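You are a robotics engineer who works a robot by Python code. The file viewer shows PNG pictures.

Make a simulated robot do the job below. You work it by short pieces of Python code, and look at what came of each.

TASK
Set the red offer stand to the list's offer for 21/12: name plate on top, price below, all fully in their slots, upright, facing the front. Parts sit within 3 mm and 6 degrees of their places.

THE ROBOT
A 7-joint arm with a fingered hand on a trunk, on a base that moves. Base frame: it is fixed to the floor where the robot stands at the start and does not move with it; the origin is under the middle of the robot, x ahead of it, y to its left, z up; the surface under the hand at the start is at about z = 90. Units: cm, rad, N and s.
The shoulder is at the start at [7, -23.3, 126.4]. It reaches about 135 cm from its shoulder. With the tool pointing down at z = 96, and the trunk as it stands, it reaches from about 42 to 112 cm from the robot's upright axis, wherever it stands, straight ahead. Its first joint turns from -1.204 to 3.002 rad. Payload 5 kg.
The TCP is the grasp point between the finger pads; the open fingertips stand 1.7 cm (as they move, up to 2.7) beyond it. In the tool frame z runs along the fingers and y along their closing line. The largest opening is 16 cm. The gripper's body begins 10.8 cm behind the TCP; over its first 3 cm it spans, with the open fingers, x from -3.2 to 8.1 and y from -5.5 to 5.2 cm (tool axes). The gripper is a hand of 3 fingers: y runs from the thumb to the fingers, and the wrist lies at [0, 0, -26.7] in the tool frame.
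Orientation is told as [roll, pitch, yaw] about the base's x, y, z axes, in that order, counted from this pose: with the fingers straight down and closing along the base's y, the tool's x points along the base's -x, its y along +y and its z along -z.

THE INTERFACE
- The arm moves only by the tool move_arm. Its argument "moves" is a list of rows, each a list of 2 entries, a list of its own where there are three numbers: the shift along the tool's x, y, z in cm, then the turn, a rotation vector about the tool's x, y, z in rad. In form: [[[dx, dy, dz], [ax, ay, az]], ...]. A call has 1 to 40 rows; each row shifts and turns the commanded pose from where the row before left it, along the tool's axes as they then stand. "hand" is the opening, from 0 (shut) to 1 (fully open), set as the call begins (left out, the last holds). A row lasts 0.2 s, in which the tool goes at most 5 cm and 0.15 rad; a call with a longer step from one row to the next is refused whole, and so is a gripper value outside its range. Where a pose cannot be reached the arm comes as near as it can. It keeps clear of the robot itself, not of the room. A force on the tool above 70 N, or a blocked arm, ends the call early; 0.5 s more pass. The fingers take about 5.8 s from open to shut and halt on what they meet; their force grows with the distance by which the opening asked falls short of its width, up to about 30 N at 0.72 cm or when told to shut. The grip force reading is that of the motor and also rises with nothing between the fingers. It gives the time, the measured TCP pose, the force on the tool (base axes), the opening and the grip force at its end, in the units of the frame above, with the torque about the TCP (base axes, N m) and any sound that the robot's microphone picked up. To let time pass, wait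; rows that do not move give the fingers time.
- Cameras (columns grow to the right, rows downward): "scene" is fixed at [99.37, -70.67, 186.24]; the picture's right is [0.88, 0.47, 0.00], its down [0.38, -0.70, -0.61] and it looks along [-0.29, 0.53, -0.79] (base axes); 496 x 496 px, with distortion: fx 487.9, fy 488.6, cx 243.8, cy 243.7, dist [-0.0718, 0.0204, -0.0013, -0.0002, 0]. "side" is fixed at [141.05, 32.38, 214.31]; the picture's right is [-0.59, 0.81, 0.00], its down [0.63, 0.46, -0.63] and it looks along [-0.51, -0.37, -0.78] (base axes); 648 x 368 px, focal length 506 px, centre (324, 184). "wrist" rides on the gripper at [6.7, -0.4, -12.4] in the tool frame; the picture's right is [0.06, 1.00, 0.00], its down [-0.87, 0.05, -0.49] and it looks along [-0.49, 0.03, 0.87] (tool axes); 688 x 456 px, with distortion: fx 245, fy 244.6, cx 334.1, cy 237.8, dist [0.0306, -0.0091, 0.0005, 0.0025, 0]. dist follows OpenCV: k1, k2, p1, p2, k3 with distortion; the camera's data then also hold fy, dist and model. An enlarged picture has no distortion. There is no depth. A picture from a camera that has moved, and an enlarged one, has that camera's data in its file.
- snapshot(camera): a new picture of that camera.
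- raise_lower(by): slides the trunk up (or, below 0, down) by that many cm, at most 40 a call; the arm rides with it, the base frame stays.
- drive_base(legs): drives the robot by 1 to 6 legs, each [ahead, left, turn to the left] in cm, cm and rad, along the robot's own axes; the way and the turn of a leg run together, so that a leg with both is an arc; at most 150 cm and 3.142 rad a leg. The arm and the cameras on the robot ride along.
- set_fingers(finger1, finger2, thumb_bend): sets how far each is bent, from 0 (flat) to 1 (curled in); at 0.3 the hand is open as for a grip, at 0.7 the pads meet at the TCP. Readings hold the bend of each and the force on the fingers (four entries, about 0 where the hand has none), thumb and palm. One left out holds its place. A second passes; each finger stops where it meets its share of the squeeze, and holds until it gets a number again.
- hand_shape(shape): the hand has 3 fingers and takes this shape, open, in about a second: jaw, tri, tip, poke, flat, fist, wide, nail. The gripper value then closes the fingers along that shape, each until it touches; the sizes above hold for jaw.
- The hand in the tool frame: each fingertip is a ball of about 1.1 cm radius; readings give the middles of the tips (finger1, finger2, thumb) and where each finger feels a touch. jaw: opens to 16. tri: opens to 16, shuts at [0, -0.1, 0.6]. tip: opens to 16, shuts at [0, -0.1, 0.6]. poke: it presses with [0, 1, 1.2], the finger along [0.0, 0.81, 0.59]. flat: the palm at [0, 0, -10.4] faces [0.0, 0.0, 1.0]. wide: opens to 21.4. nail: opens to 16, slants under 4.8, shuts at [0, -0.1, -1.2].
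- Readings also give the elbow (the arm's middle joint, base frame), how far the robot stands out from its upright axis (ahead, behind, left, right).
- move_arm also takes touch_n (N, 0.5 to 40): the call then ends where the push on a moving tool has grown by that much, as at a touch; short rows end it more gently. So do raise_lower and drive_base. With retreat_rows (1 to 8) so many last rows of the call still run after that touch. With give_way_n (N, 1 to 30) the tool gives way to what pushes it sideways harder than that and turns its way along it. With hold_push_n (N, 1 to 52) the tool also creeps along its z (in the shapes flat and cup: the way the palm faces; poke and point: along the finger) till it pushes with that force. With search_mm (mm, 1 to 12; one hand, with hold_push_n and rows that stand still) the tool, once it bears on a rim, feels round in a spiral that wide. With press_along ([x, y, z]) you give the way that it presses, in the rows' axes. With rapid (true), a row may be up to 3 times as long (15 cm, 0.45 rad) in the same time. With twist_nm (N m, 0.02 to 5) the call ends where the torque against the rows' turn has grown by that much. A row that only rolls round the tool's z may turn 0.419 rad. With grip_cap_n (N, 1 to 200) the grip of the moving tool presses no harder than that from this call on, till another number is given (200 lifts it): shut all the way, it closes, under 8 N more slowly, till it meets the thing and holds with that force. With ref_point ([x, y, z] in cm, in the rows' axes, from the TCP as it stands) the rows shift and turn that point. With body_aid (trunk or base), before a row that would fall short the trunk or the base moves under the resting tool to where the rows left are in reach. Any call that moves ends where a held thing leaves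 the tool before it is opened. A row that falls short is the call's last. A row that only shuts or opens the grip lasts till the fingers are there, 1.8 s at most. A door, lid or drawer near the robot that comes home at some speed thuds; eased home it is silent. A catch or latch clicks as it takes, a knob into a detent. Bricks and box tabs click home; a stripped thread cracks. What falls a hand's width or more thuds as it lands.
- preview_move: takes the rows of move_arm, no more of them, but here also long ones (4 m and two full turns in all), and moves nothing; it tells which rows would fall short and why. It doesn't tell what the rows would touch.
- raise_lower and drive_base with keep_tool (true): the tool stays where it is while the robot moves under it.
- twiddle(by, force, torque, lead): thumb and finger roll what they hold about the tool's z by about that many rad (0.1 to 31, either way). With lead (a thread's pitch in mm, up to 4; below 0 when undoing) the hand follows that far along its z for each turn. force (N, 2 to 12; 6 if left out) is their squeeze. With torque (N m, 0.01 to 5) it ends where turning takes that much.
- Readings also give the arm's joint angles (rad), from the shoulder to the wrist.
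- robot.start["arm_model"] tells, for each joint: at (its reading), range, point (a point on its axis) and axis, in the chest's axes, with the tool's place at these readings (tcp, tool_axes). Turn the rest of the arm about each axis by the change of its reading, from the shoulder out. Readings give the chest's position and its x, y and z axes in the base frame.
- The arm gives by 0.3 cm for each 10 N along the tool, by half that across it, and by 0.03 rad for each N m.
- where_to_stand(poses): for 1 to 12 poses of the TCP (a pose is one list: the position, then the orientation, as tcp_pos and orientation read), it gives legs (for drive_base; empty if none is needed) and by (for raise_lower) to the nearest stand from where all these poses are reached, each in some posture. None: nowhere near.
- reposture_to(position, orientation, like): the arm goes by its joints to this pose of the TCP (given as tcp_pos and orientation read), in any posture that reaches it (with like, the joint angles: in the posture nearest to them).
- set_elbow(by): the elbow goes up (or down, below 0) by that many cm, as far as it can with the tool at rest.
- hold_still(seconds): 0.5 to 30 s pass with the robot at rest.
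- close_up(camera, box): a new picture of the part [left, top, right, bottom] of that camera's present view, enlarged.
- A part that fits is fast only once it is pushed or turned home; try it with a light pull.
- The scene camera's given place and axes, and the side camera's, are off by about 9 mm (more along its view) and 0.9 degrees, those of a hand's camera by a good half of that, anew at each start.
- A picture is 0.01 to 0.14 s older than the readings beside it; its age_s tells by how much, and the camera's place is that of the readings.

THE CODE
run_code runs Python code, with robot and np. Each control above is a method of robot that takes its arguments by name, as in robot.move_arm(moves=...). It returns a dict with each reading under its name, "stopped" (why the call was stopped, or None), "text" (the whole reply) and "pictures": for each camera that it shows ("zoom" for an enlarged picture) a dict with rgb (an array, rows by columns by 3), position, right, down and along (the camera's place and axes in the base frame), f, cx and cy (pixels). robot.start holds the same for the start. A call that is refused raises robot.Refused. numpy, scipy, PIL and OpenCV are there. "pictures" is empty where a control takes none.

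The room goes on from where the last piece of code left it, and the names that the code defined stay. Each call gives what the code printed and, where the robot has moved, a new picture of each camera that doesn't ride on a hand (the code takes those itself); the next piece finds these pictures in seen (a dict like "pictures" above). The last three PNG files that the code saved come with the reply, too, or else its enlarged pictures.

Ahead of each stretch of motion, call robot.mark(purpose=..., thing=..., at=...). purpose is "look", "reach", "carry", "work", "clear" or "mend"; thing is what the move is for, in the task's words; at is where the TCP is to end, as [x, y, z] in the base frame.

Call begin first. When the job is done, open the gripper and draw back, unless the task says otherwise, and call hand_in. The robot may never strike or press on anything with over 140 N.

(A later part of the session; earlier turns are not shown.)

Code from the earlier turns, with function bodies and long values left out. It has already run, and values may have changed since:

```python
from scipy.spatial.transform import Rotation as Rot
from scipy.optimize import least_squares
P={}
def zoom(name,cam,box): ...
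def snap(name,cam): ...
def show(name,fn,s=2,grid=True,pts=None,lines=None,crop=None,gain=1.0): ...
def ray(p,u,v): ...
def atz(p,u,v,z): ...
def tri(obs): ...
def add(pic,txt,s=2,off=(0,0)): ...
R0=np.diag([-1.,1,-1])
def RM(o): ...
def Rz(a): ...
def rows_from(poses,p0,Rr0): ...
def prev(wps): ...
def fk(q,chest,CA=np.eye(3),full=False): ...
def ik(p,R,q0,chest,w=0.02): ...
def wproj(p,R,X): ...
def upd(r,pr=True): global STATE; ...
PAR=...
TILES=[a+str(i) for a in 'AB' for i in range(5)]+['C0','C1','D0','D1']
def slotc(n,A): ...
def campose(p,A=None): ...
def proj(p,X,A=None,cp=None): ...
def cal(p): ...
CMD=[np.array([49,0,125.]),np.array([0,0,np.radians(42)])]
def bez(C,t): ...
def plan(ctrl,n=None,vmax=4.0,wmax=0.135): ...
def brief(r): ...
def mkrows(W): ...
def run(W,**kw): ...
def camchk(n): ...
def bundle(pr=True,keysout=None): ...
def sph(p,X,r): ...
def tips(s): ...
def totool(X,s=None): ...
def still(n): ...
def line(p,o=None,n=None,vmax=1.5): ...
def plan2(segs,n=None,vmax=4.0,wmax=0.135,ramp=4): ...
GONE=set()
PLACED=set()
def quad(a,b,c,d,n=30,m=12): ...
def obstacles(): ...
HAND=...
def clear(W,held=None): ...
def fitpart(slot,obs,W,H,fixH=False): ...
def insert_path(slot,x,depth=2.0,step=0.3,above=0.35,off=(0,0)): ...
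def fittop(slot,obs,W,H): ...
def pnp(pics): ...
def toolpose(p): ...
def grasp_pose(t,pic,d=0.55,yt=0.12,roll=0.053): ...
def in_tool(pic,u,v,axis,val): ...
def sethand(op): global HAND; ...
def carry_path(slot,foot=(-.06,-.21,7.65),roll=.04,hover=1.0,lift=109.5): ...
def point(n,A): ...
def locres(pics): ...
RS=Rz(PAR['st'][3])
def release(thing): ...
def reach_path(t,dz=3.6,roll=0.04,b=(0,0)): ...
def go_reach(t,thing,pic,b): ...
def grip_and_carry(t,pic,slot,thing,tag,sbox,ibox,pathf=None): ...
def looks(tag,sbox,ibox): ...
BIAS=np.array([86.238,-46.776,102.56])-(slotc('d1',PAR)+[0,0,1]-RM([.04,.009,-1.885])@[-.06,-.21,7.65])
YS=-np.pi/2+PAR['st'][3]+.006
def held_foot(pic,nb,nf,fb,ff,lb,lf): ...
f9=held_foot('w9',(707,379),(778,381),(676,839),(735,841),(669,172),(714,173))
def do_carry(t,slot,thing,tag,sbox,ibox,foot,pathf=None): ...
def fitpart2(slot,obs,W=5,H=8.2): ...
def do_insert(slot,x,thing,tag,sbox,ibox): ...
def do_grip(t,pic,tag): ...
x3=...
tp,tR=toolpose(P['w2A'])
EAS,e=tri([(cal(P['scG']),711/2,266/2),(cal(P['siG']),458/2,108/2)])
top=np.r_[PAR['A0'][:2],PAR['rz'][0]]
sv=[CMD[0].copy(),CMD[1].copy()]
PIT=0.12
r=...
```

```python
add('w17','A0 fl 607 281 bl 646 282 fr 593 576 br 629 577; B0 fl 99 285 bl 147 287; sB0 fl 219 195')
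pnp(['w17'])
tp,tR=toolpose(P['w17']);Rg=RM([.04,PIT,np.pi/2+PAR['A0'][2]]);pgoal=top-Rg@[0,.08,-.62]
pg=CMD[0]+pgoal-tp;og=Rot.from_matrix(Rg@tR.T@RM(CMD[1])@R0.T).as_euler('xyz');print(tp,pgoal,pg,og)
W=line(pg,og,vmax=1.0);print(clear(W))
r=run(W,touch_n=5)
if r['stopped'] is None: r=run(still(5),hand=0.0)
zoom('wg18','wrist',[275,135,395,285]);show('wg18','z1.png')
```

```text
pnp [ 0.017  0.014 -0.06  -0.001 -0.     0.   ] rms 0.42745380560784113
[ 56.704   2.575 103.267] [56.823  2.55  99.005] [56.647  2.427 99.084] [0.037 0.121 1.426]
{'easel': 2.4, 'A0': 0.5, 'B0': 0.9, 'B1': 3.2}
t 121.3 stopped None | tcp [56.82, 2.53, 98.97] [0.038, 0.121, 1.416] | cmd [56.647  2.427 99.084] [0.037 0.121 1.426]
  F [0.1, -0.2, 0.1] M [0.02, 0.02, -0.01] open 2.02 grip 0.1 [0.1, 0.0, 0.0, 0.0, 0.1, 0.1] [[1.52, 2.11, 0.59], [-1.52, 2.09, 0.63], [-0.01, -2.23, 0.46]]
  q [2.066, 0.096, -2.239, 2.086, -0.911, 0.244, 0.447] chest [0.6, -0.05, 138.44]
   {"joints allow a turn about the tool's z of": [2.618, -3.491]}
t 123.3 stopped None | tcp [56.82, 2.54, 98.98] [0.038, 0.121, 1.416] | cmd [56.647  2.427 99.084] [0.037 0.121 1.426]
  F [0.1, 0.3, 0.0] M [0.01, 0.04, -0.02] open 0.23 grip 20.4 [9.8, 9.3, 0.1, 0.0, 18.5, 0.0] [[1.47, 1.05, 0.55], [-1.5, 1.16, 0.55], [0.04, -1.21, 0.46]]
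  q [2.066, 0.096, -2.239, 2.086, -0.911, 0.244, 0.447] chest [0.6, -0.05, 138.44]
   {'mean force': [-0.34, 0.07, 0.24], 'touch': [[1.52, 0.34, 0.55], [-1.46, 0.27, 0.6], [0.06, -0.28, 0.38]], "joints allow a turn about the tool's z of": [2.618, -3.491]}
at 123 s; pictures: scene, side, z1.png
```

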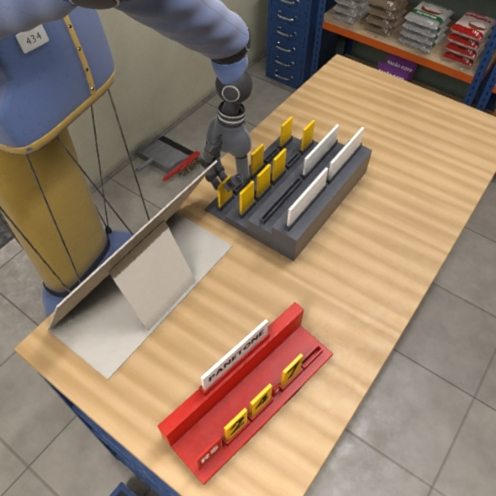

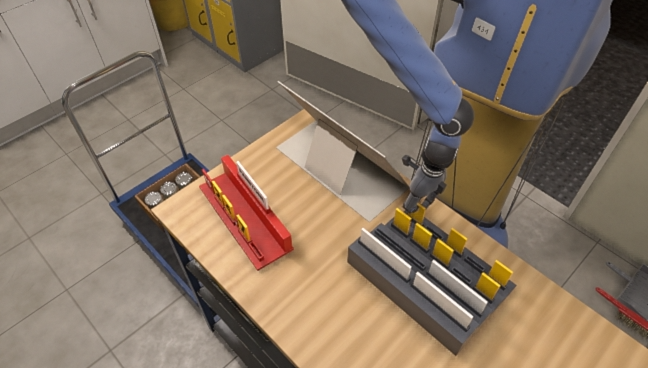

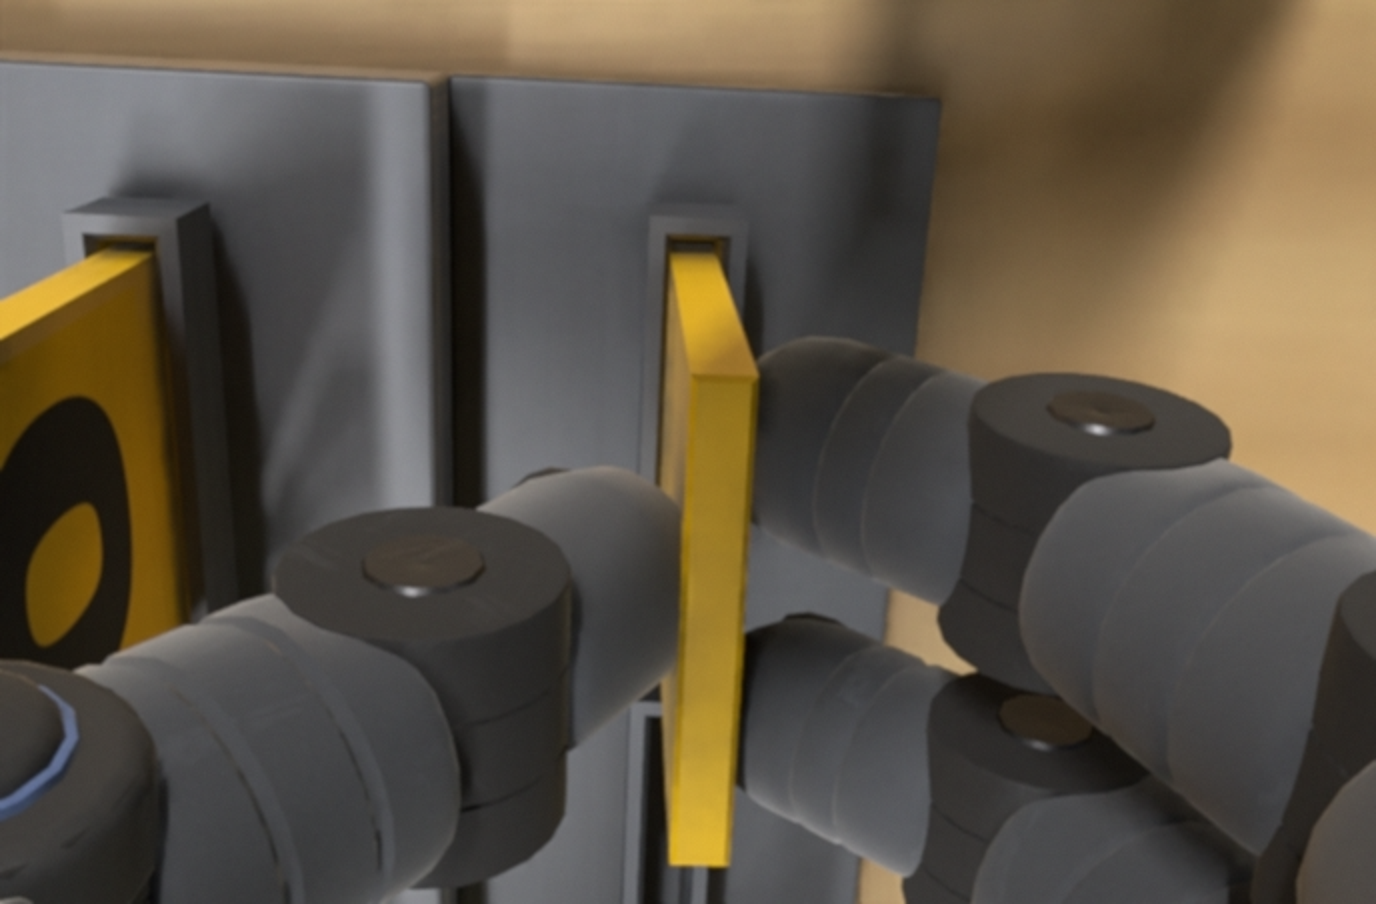

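```python
p=P['wg18'];tp,tR=toolpose(p);uvs=[(692,374),(759,376),(668,865),(730,867),(671,250),(718,251)]
def f(x):
    R=Rot.from_rotvec(x[3:6]);pts=[(2.5,-.3,0),(2.5,.3,0),(-2.5,-.3,0),(-2.5,.3,0),(2.5,-.3,x[6]),(2.5,.3,x[6])]
    return np.r_[np.concatenate([proj(p,tp+tR@(x[:3]+R.apply(q)))-np.array(uv)/2 for q,uv in zip(pts,uvs)]),(x[4]+.121)/.005,(x[6]-7.8)/.5]
h=least_squares(f,[0,0,-.5,0,-.12,0,8]).x;Rh=Rot.from_rotvec(h[3:6]);foot=h[:3]+Rh.apply([0,0,8.2]);print(h,foot)
foot=np.array([-.06,-.21,7.65])+foot-f9+[0,-.08,0]
GONE.add('A0');sethand(.4);HAND+=[(h[:3]+Rh.apply([a,0,b]),.3) for a in np.linspace(-2.5,2.5,5) for b in(0,4,8.2)]
x,y,z=CMD[0];o=CMD[1];yr=o[2];oe=[.04,PIT,-1.888];e=slotc('d4',PAR)+[0,0,1]-RM(oe)@foot+BIAS+[-.05,-.1,-.1];fr=RS[:,0]
W=plan2([([[x,y,z+2.5,*o]],1.6),[[x,y,109.5,*o]],[[x,y+1,122,*o],[76,18,119,.04,PIT,yr-.5],[92,0,120,.04,PIT,YS+1.0],[e[0]+fr[0],e[1]+2,118,*oe],[e[0],e[1],112,*oe],[*e,*oe]]],wmax=.14,vmax=4.4)
cl=clear(W);print(len(W),e,cl);pv=robot.preview_move(moves=mkrows(W));print(pv['text'])
if 'every row' in pv['text'] and len(W)<=40 and cl.get('easel',9)>2.2 and min(cl.values())>.45:
    robot.mark(purpose='carry',thing='digit 5',at=(e-[0,0,2.75]).tolist())
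    r=run(W);looks('18',[279,327,339,387],[206,212,296,267])
```

```text
[-0.001  0.029 -0.738  0.02  -0.123 -0.009  7.295] [-1.008 -0.132  7.398]
33 [ 92.754 -26.787 102.351] {'easel': 2.4, 'B0': 1.6, 'B1': 3.5, 'in d3': 0.7}
every row is in reach
fingertips at the last pose, as now bent (base frame): [[94.3, -25.7, 101.9], [93.4, -28.5, 101.6], [91.6, -26.3, 101.9]]
t 130.4 stopped None | tcp [92.8, -26.79, 102.08] [0.039, 0.121, -1.89] | cmd [ 92.754 -26.787 102.351] [ 0.04   0.12  -1.888]
  F [0.3, 1.1, 0.2] M [0.0, 0.03, -0.01] open 0.22 grip 20.2 [9.5, 9.0, 0.0, 0.0, 18.7, 0.0] [[1.47, 1.05, 0.55], [-1.5, 1.16, 0.55], [0.04, -1.21, 0.46]]
  q [1.815, 0.604, -2.025, 1.398, -1.168, 0.262, 2.71] chest [0.8, -0.53, 138.47]
   {'touch': [[1.48, 0.25, 0.53], [-1.48, 0.28, 0.48], [-0.02, -0.3, 0.52]], "joints allow a turn about the tool's z of": [0.349, -5.934]}
at 130 s; pictures: scene, side, z1.png, z2.png, z3.png
```

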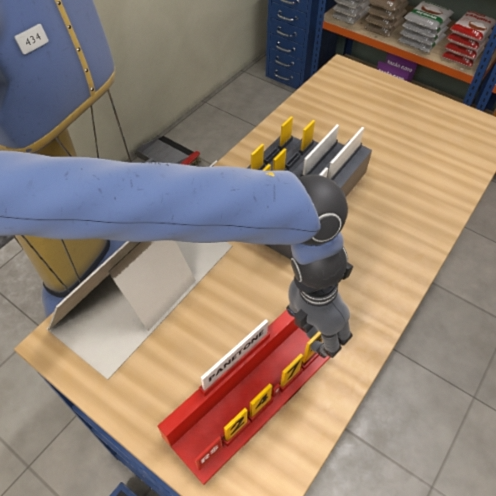

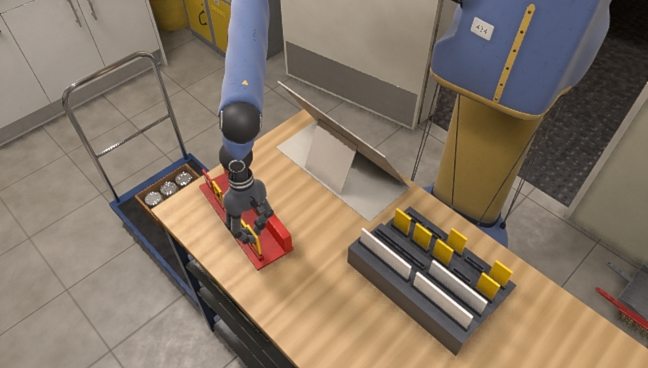

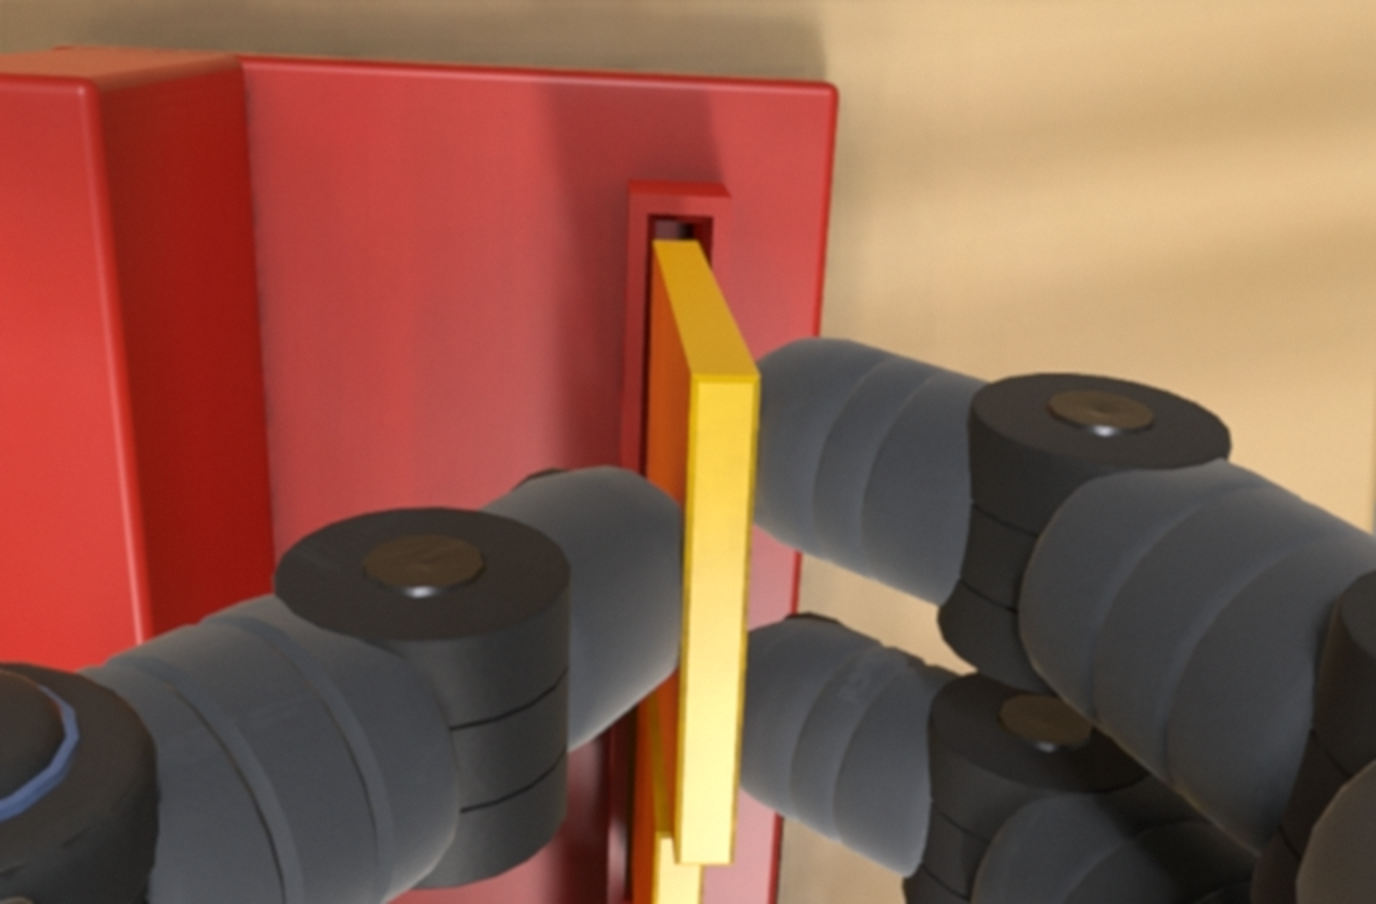

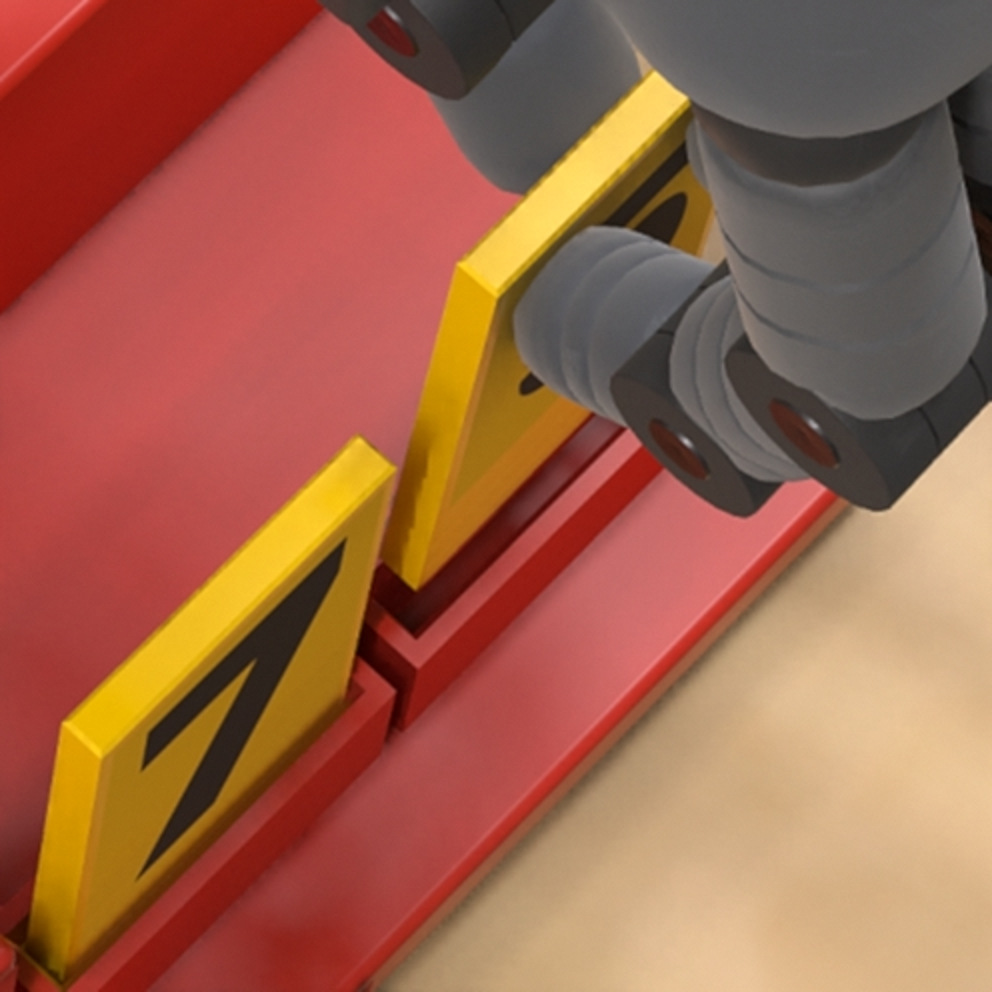

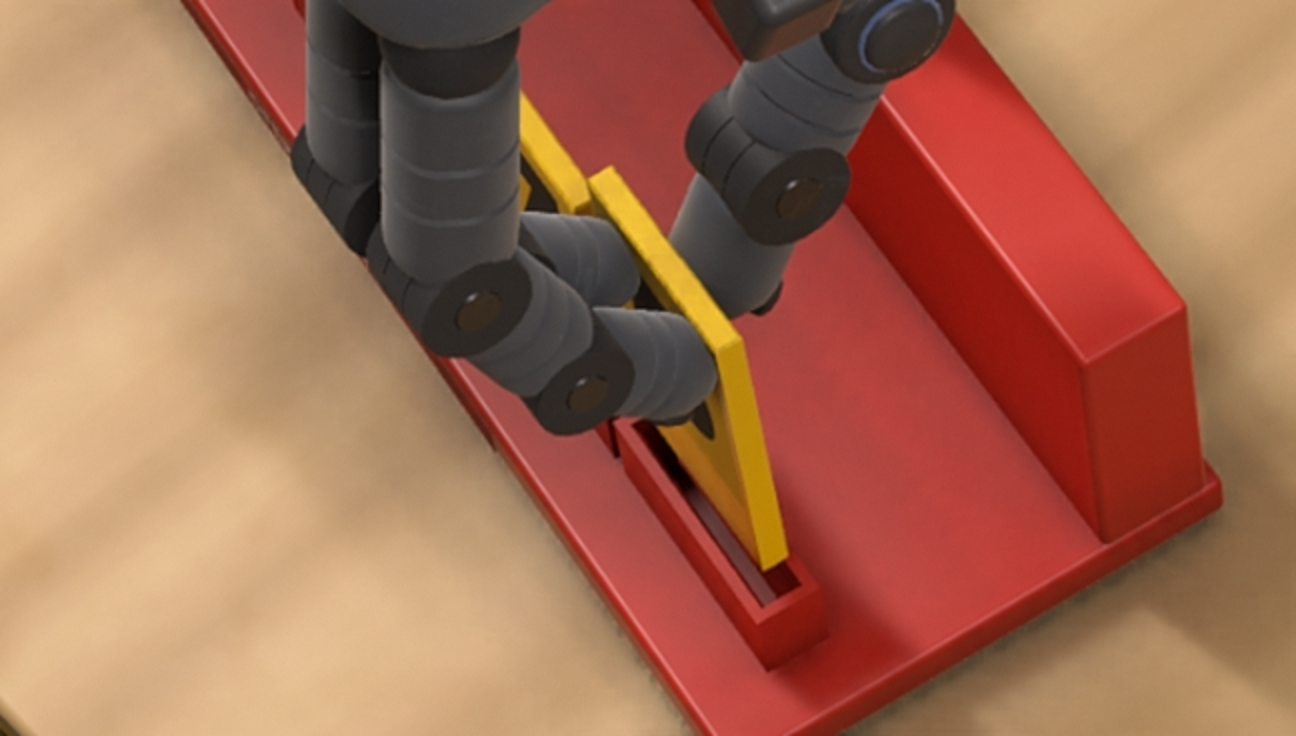

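```python
add('w18','d4 br 629 193 fr 731 197 brm 648 214 frm 713 217')
add('s18','d4 fl 418 670 flm 417 639 fl0 404 731; d3 fr 395 693');add('i18','d4 fr 756 623 br 821 587 flm 632 425 frm 763 607 brm 803 585 fr0 768 672')
x4,e=fitpart2('d4',[('w18',2,'br 692 375 fr 760 376 bl 672 863 fl 734 865 br0 653 239 fr0 697 240'),('s18',2,'bl 458 262 fl 497 297 fl0 416 591 bl0 381 558'),('i18',2,'fl 588 178 bl 612 165 fr 717 352 br 742 339 fr0 763 571 br0 789 557')])
if e<2.2 and np.abs(x4[:2]).max()<.4: r=do_insert('d4',x4,'digit 5','19',[279,327,339,387],[206,212,296,267])
```

```text
foot (front,along,up) [-0.069 -0.049  0.914] rot deg [-0.226  0.619  0.476] max res 1.0 sd [0.009 0.009 0.016 0.001 0.001 0.002] cam [-0.045 -0.009 -0.106 -0.001  0.001  0.001  0.34   0.276  0.38   0.285]
[[ 92.827 -26.791 101.787   0.04    0.124  -1.896]
 [ 92.827 -26.791  99.387   0.04    0.124  -1.896]]
t 133.5 stopped None | tcp [92.86, -26.83, 99.35] [0.039, 0.12, -1.901] | cmd [ 92.827 -26.791  99.387] [ 0.04   0.124 -1.896]
  F [-0.1, -0.3, 3.6] M [-0.01, 0.0, 0.04] open 0.23 grip 20.2 [10.2, 9.4, 0.0, 0.0, 19.6, 0.1] [[1.47, 1.05, 0.55], [-1.5, 1.16, 0.55], [0.04, -1.21, 0.46]]
  q [1.789, 0.599, -2.04, 1.391, -1.133, 0.248, 2.721] chest [0.63, -0.52, 138.43]
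   {'touch': [[1.51, 0.29, 0.6], [-1.54, 0.28, 0.54], [0.0, -0.32, 0.48]], "joints allow a turn about the tool's z of": [0.349, -5.934]}
at 134 s; pictures: scene, side, z1.png, z2.png, z3.png
```

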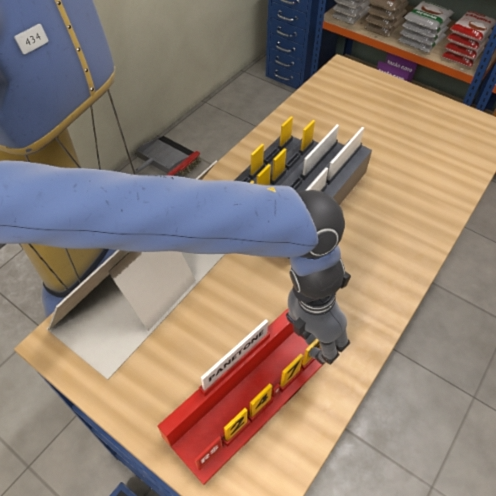

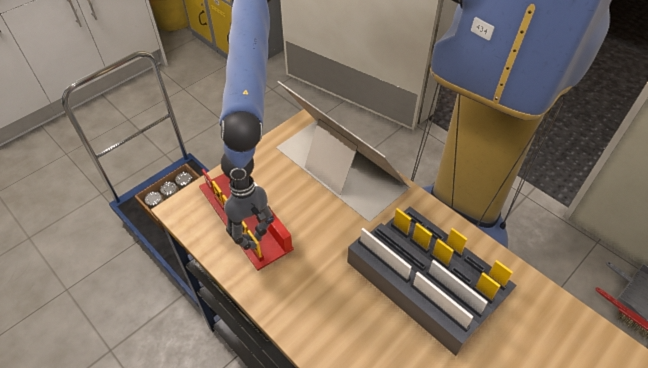

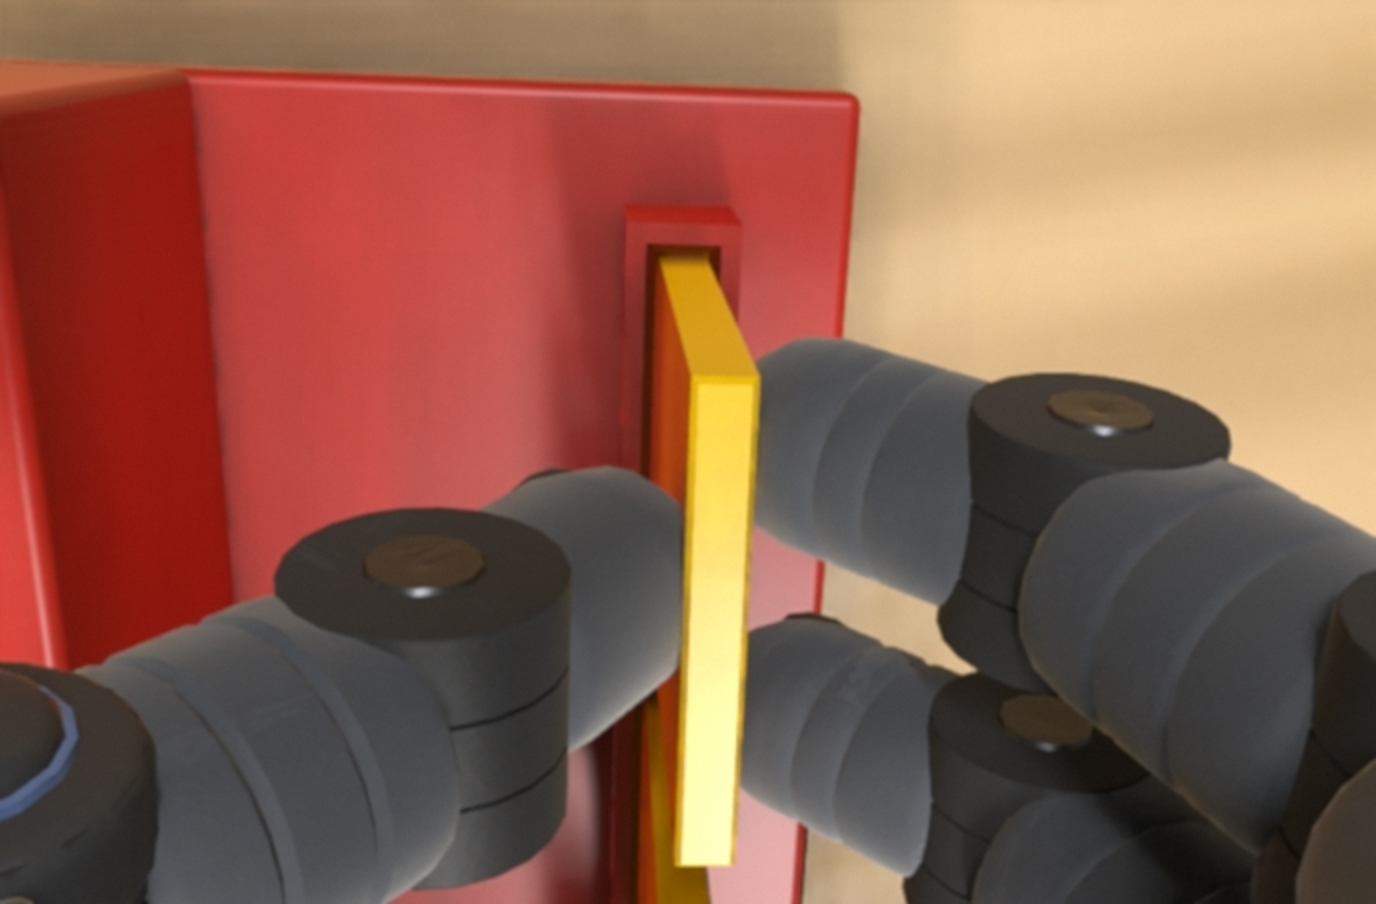

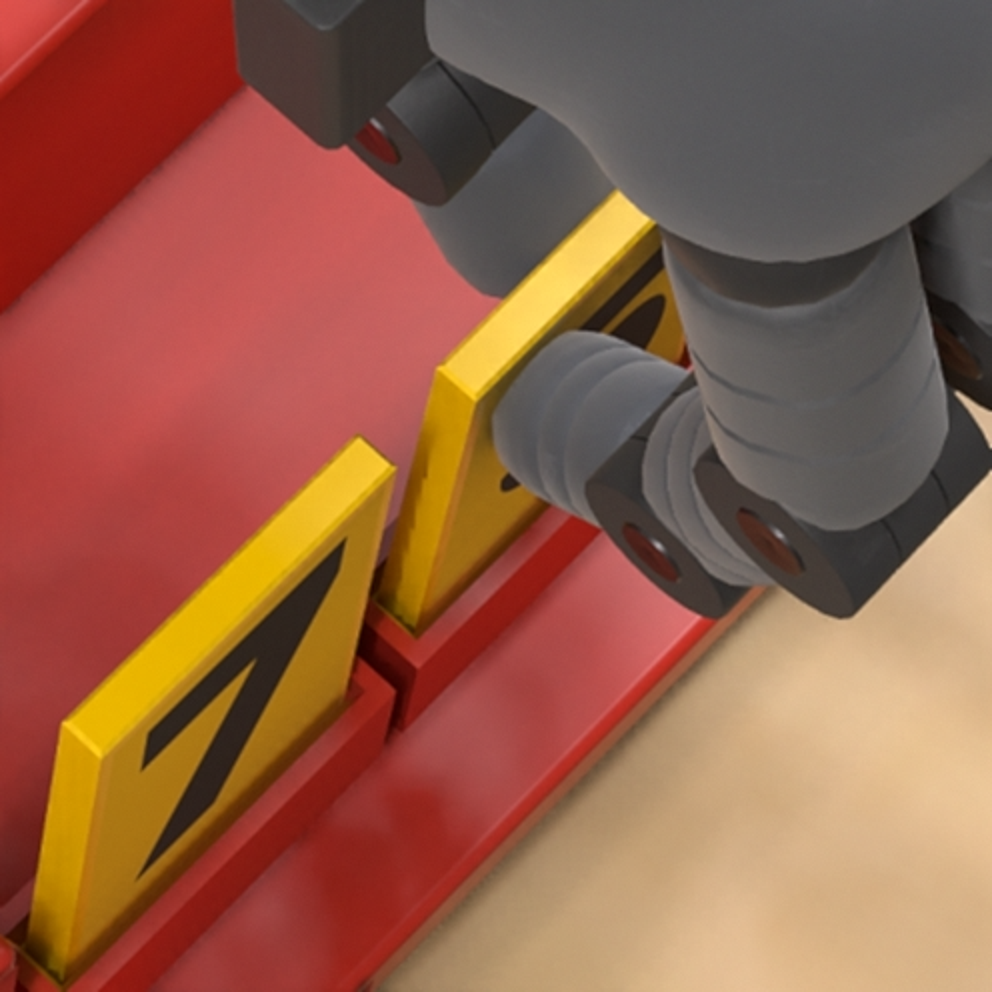

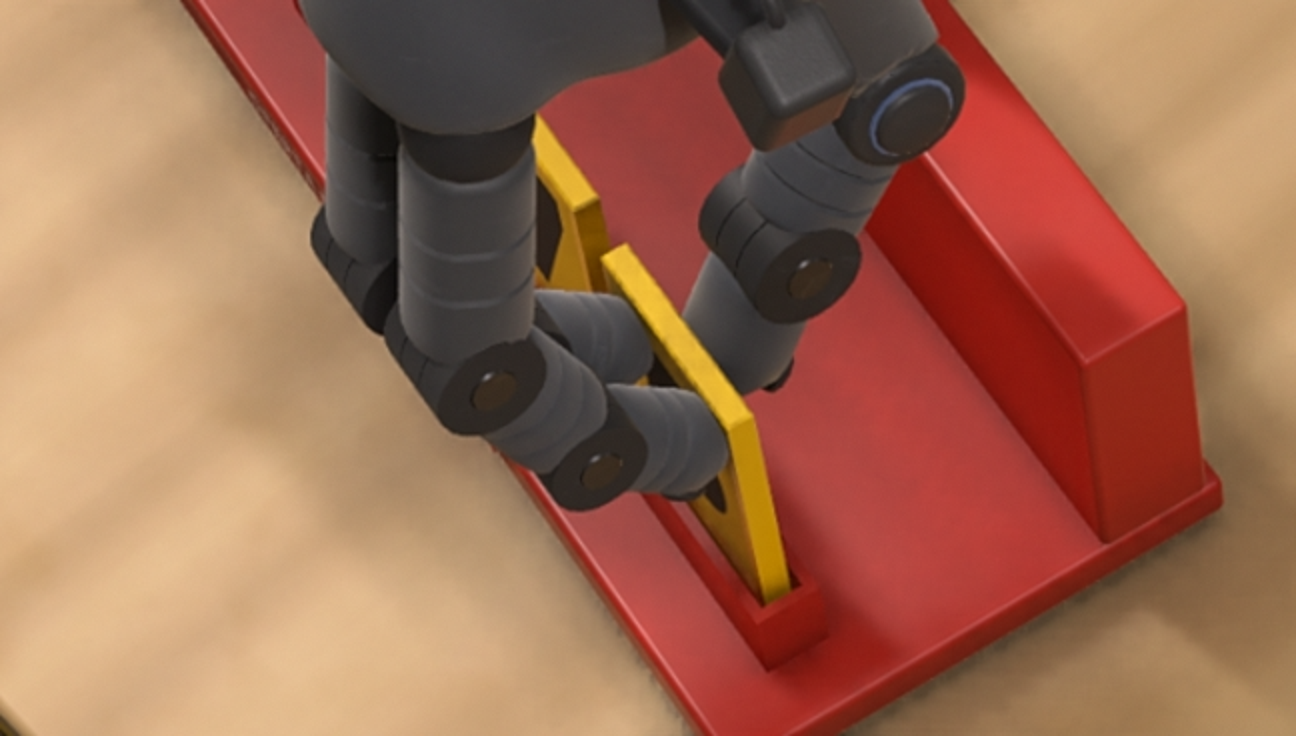

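```python
xt=fittop('d4',[('s19',2,'bl 438 366 fl 477 401'),('i19',2,'fl 601 256 bl 625 243 fr 729 429 br 754 415')],5,8.2)
if xt[2]<6.55:
    PLACED.add('d4');p=CMD[0].copy();o=CMD[1].copy()
    W0=[np.r_[p+[0,0,d],o] for d in(.02,.06,.12)];CMD[0]=W0[-1][:3]
    W1=plan2([([[*(p+[0,0,3.5]),*o]],2.0),[[p[0],p[1],114,*o],[85,-12,121,0,0,-1.6]]],vmax=3.5);CMD[0]=p
    W=np.vstack([W0,W1]);sethand(4);print(len(W),clear(W));pv=robot.preview_move(moves=mkrows(W));print(pv['text'])
    if 'every row' in pv['text']:
        robot.mark(purpose='clear',thing='digit 5',at=[85,-12,121])
        r=run(W,hand=0.6)
        zoom('sF','scene',[190,312,330,452]);show('sF','z1.png');zoom('iF','side',[150,152,330,262]);show('iF','z2.png')
```

```text
d4 top middle [0.084 0.009 6.44 ] depth 1.76 tilt,yaw deg [-0.022  0.437] res [-0.1  0.2  0.2 -0.1 -0.3  0.3  0.7 -0.5 -0.4  0.3  0.2 -0.3 -0.   0.4]
16 {'wall': 2.7, 'in d3': 2.5, 'in N': 3.4, 'in d4': 1.5}
every row is in reach
fingertips at the last pose, as now bent (base frame): [[86.2, -10.4, 120.3], [86.1, -13.4, 120.3], [83.9, -11.8, 120.5]]
t 138.7 stopped None | tcp [84.9, -12.08, 120.88] [-0.002, 0.002, -1.608] | cmd [ 85. -12. 121.] [ 0.   0.  -1.6]
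  F [0.6, 0.3, 0.4] M [0.02, 0.02, -0.02] open 9.71 grip 0.1 [0.1, 0.0, 0.1, 0.0, 0.0, 0.0] [[1.54, 5.93, 0.69], [-1.49, 5.83, 0.61], [0.02, -6.02, 0.46]]
  q [2.122, 0.386, -2.096, 1.541, -1.29, 0.511, 2.702] chest [0.71, -0.33, 138.3]
   {"joints allow a turn about the tool's z of": [0.349, -5.934]}
at 139 s; pictures: scene, side, z1.png, z2.png
```

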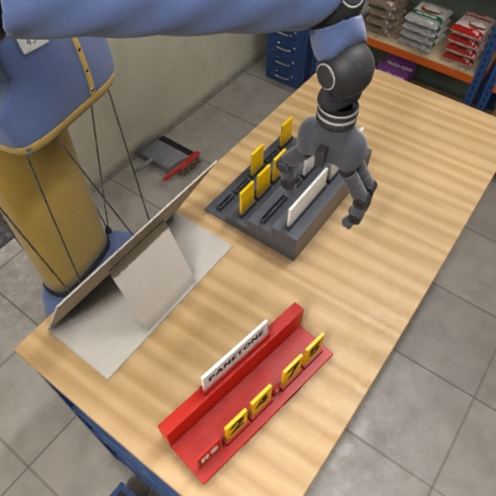

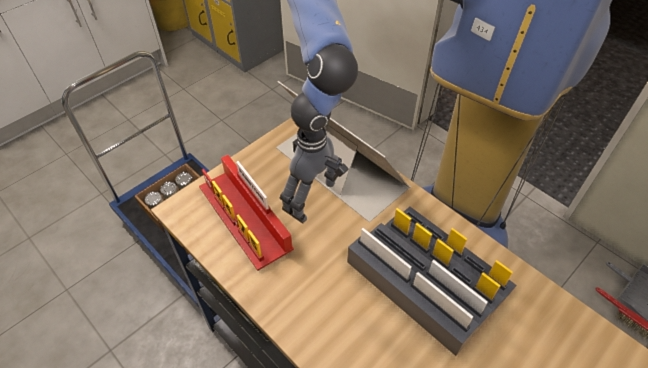

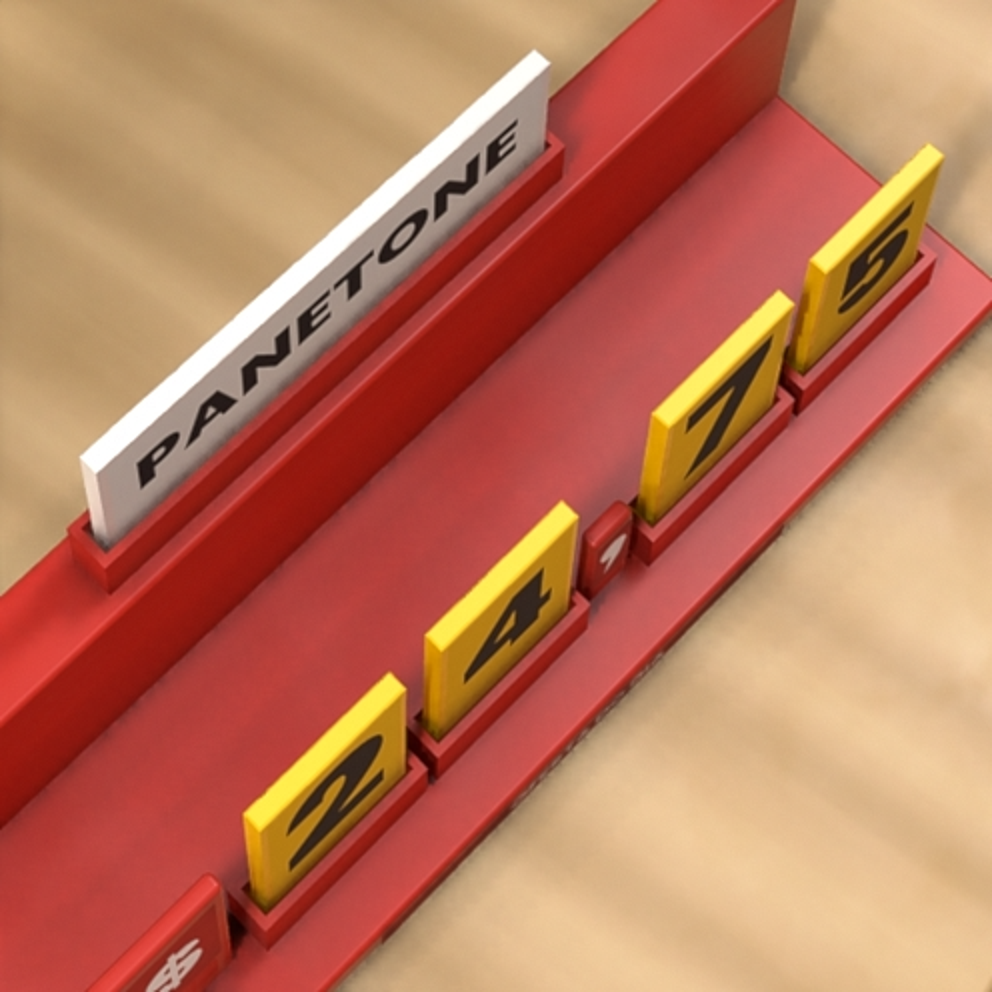

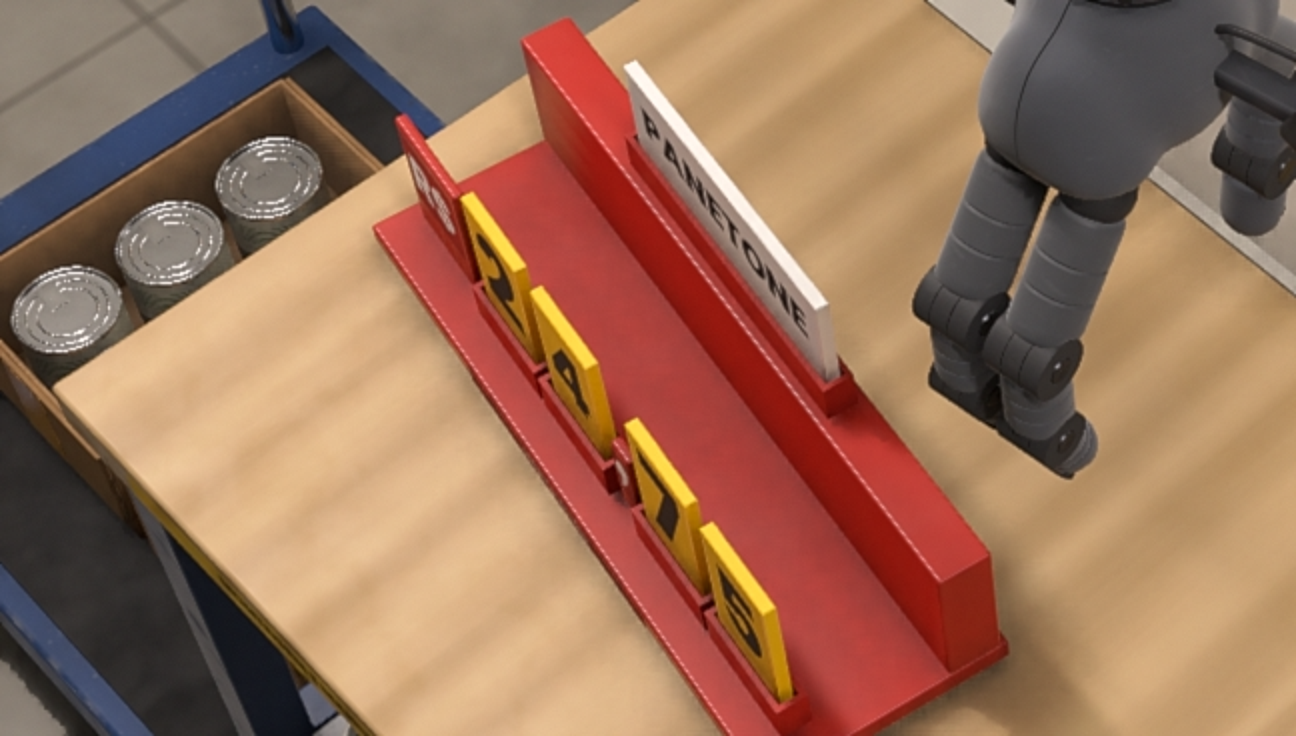

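```python
fittop('N',[('sF',2,'bl 79 455 fl 97 473 br 534 49 fr 551 65'),('iF',2,'fl 623 66 bl 636 60 fr 816 309 br 829 303')],16,6.5)
fittop('d1',[('sF',2,'bl 244 810 fl 260 828 br 390 671 fr 406 689'),('iF',2,'fl 461 198 bl 473 192 fr 515 273 br 527 266')],5,8.2)
fittop('d2',[('sF',2,'bl 425 634 fl 442 651 br 561 500 fr 578 517'),('iF',2,'fl 530 292 bl 542 286 fr 586 369 br 598 363')],5,8.2)
fittop('d3',[('sF',2,'bl 653 411 fl 669 426 br 779 289 fr 795 304'),('iF',2,'fl 625 425 bl 637 418 fr 684 507 br 697 500')],5,8.2)
fittop('d4',[('sF',2,'bl 809 259 fl 826 274 br 928 143 fr 944 157'),('iF',2,'fl 700 528 bl 713 521 fr 762 613 br 775 606')],5,8.2)
zoom('iR','side',[335,185,530,360])
show('iR','z1.png',pts=[proj(P['iR'],point(n+'.'+k,PAR)) for n in TILES if n not in GONE for k in['bl','fl','br','fr']]+[proj(P['iR'],PAR[k]) for k in['X.easel','X.rtl','X.rtr']])
```

```text
N top middle [0.032 0.022 4.775] depth 1.72 tilt,yaw deg [-0.209  0.024] res [-0.1  0.7 -0.9  0.2  0.4 -0.2  0.1 -1.  -0.  -0.3 -0.3 -0.3  0.1  0.9  0.   0.5 -0.2  0. ]
d1 top middle [-0.017  0.069  6.465] depth 1.73 tilt,yaw deg [-0.601 -0.531] res [-0.4  0.7 -0.1  0.8  0.2 -0.4  0.6 -0.8  0.2 -0.3  0.5 -0.4 -0.1  0.   0.2  0.4 -0.5 -0.5]
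d2 top middle [-0.037  0.033  6.424] depth 1.78 tilt,yaw deg [-0.041  0.013] res [-0.2  0.3 -0.3  0.3  0.3 -0.   0.2 -0.4 -0.3 -0.1  0.  -0.3 -0.   0.4  0.4  0.  -0.   0. ]
d3 top middle [-0.001  0.052  6.464] depth 1.74 tilt,yaw deg [-0.31  -0.217] res [-0.3  0.4  0.   0.7  0.2 -0.3  0.6 -0.3 -0.1 -0.5  0.4 -0.4  0.3  0.2  0.3  0.2 -0.3 -0.2]
d4 top middle [ 0.005 -0.044  6.457] depth 1.74 tilt,yaw deg [ 0.033 -0.014] res [-0.3  0.3 -0.4  0.2  0.  -0.4  0.4 -0.4 -0.4 -0.3 -0.3 -0.4  0.1  0.6  0.2  0.4  0.  -0. ]
at 139 s; pictures: z1.png
```

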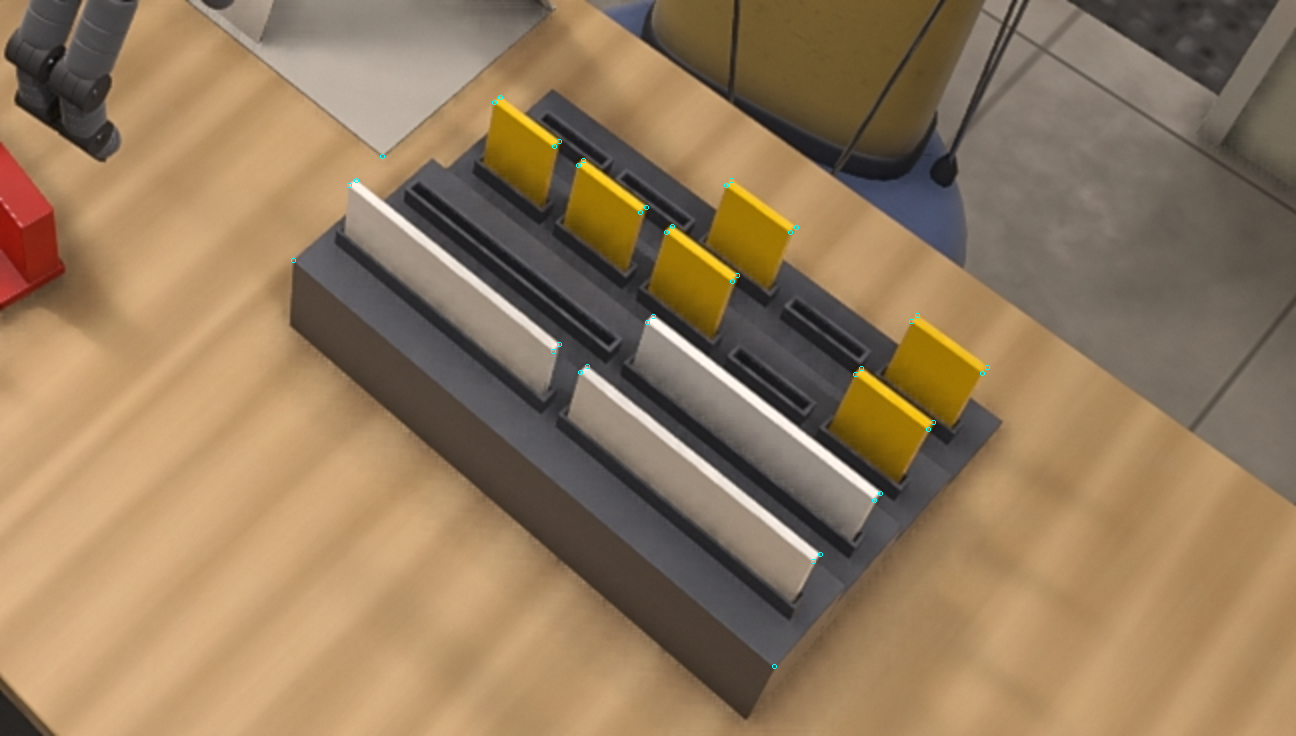

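Request:
hand_in()

```text
Handed in.
```

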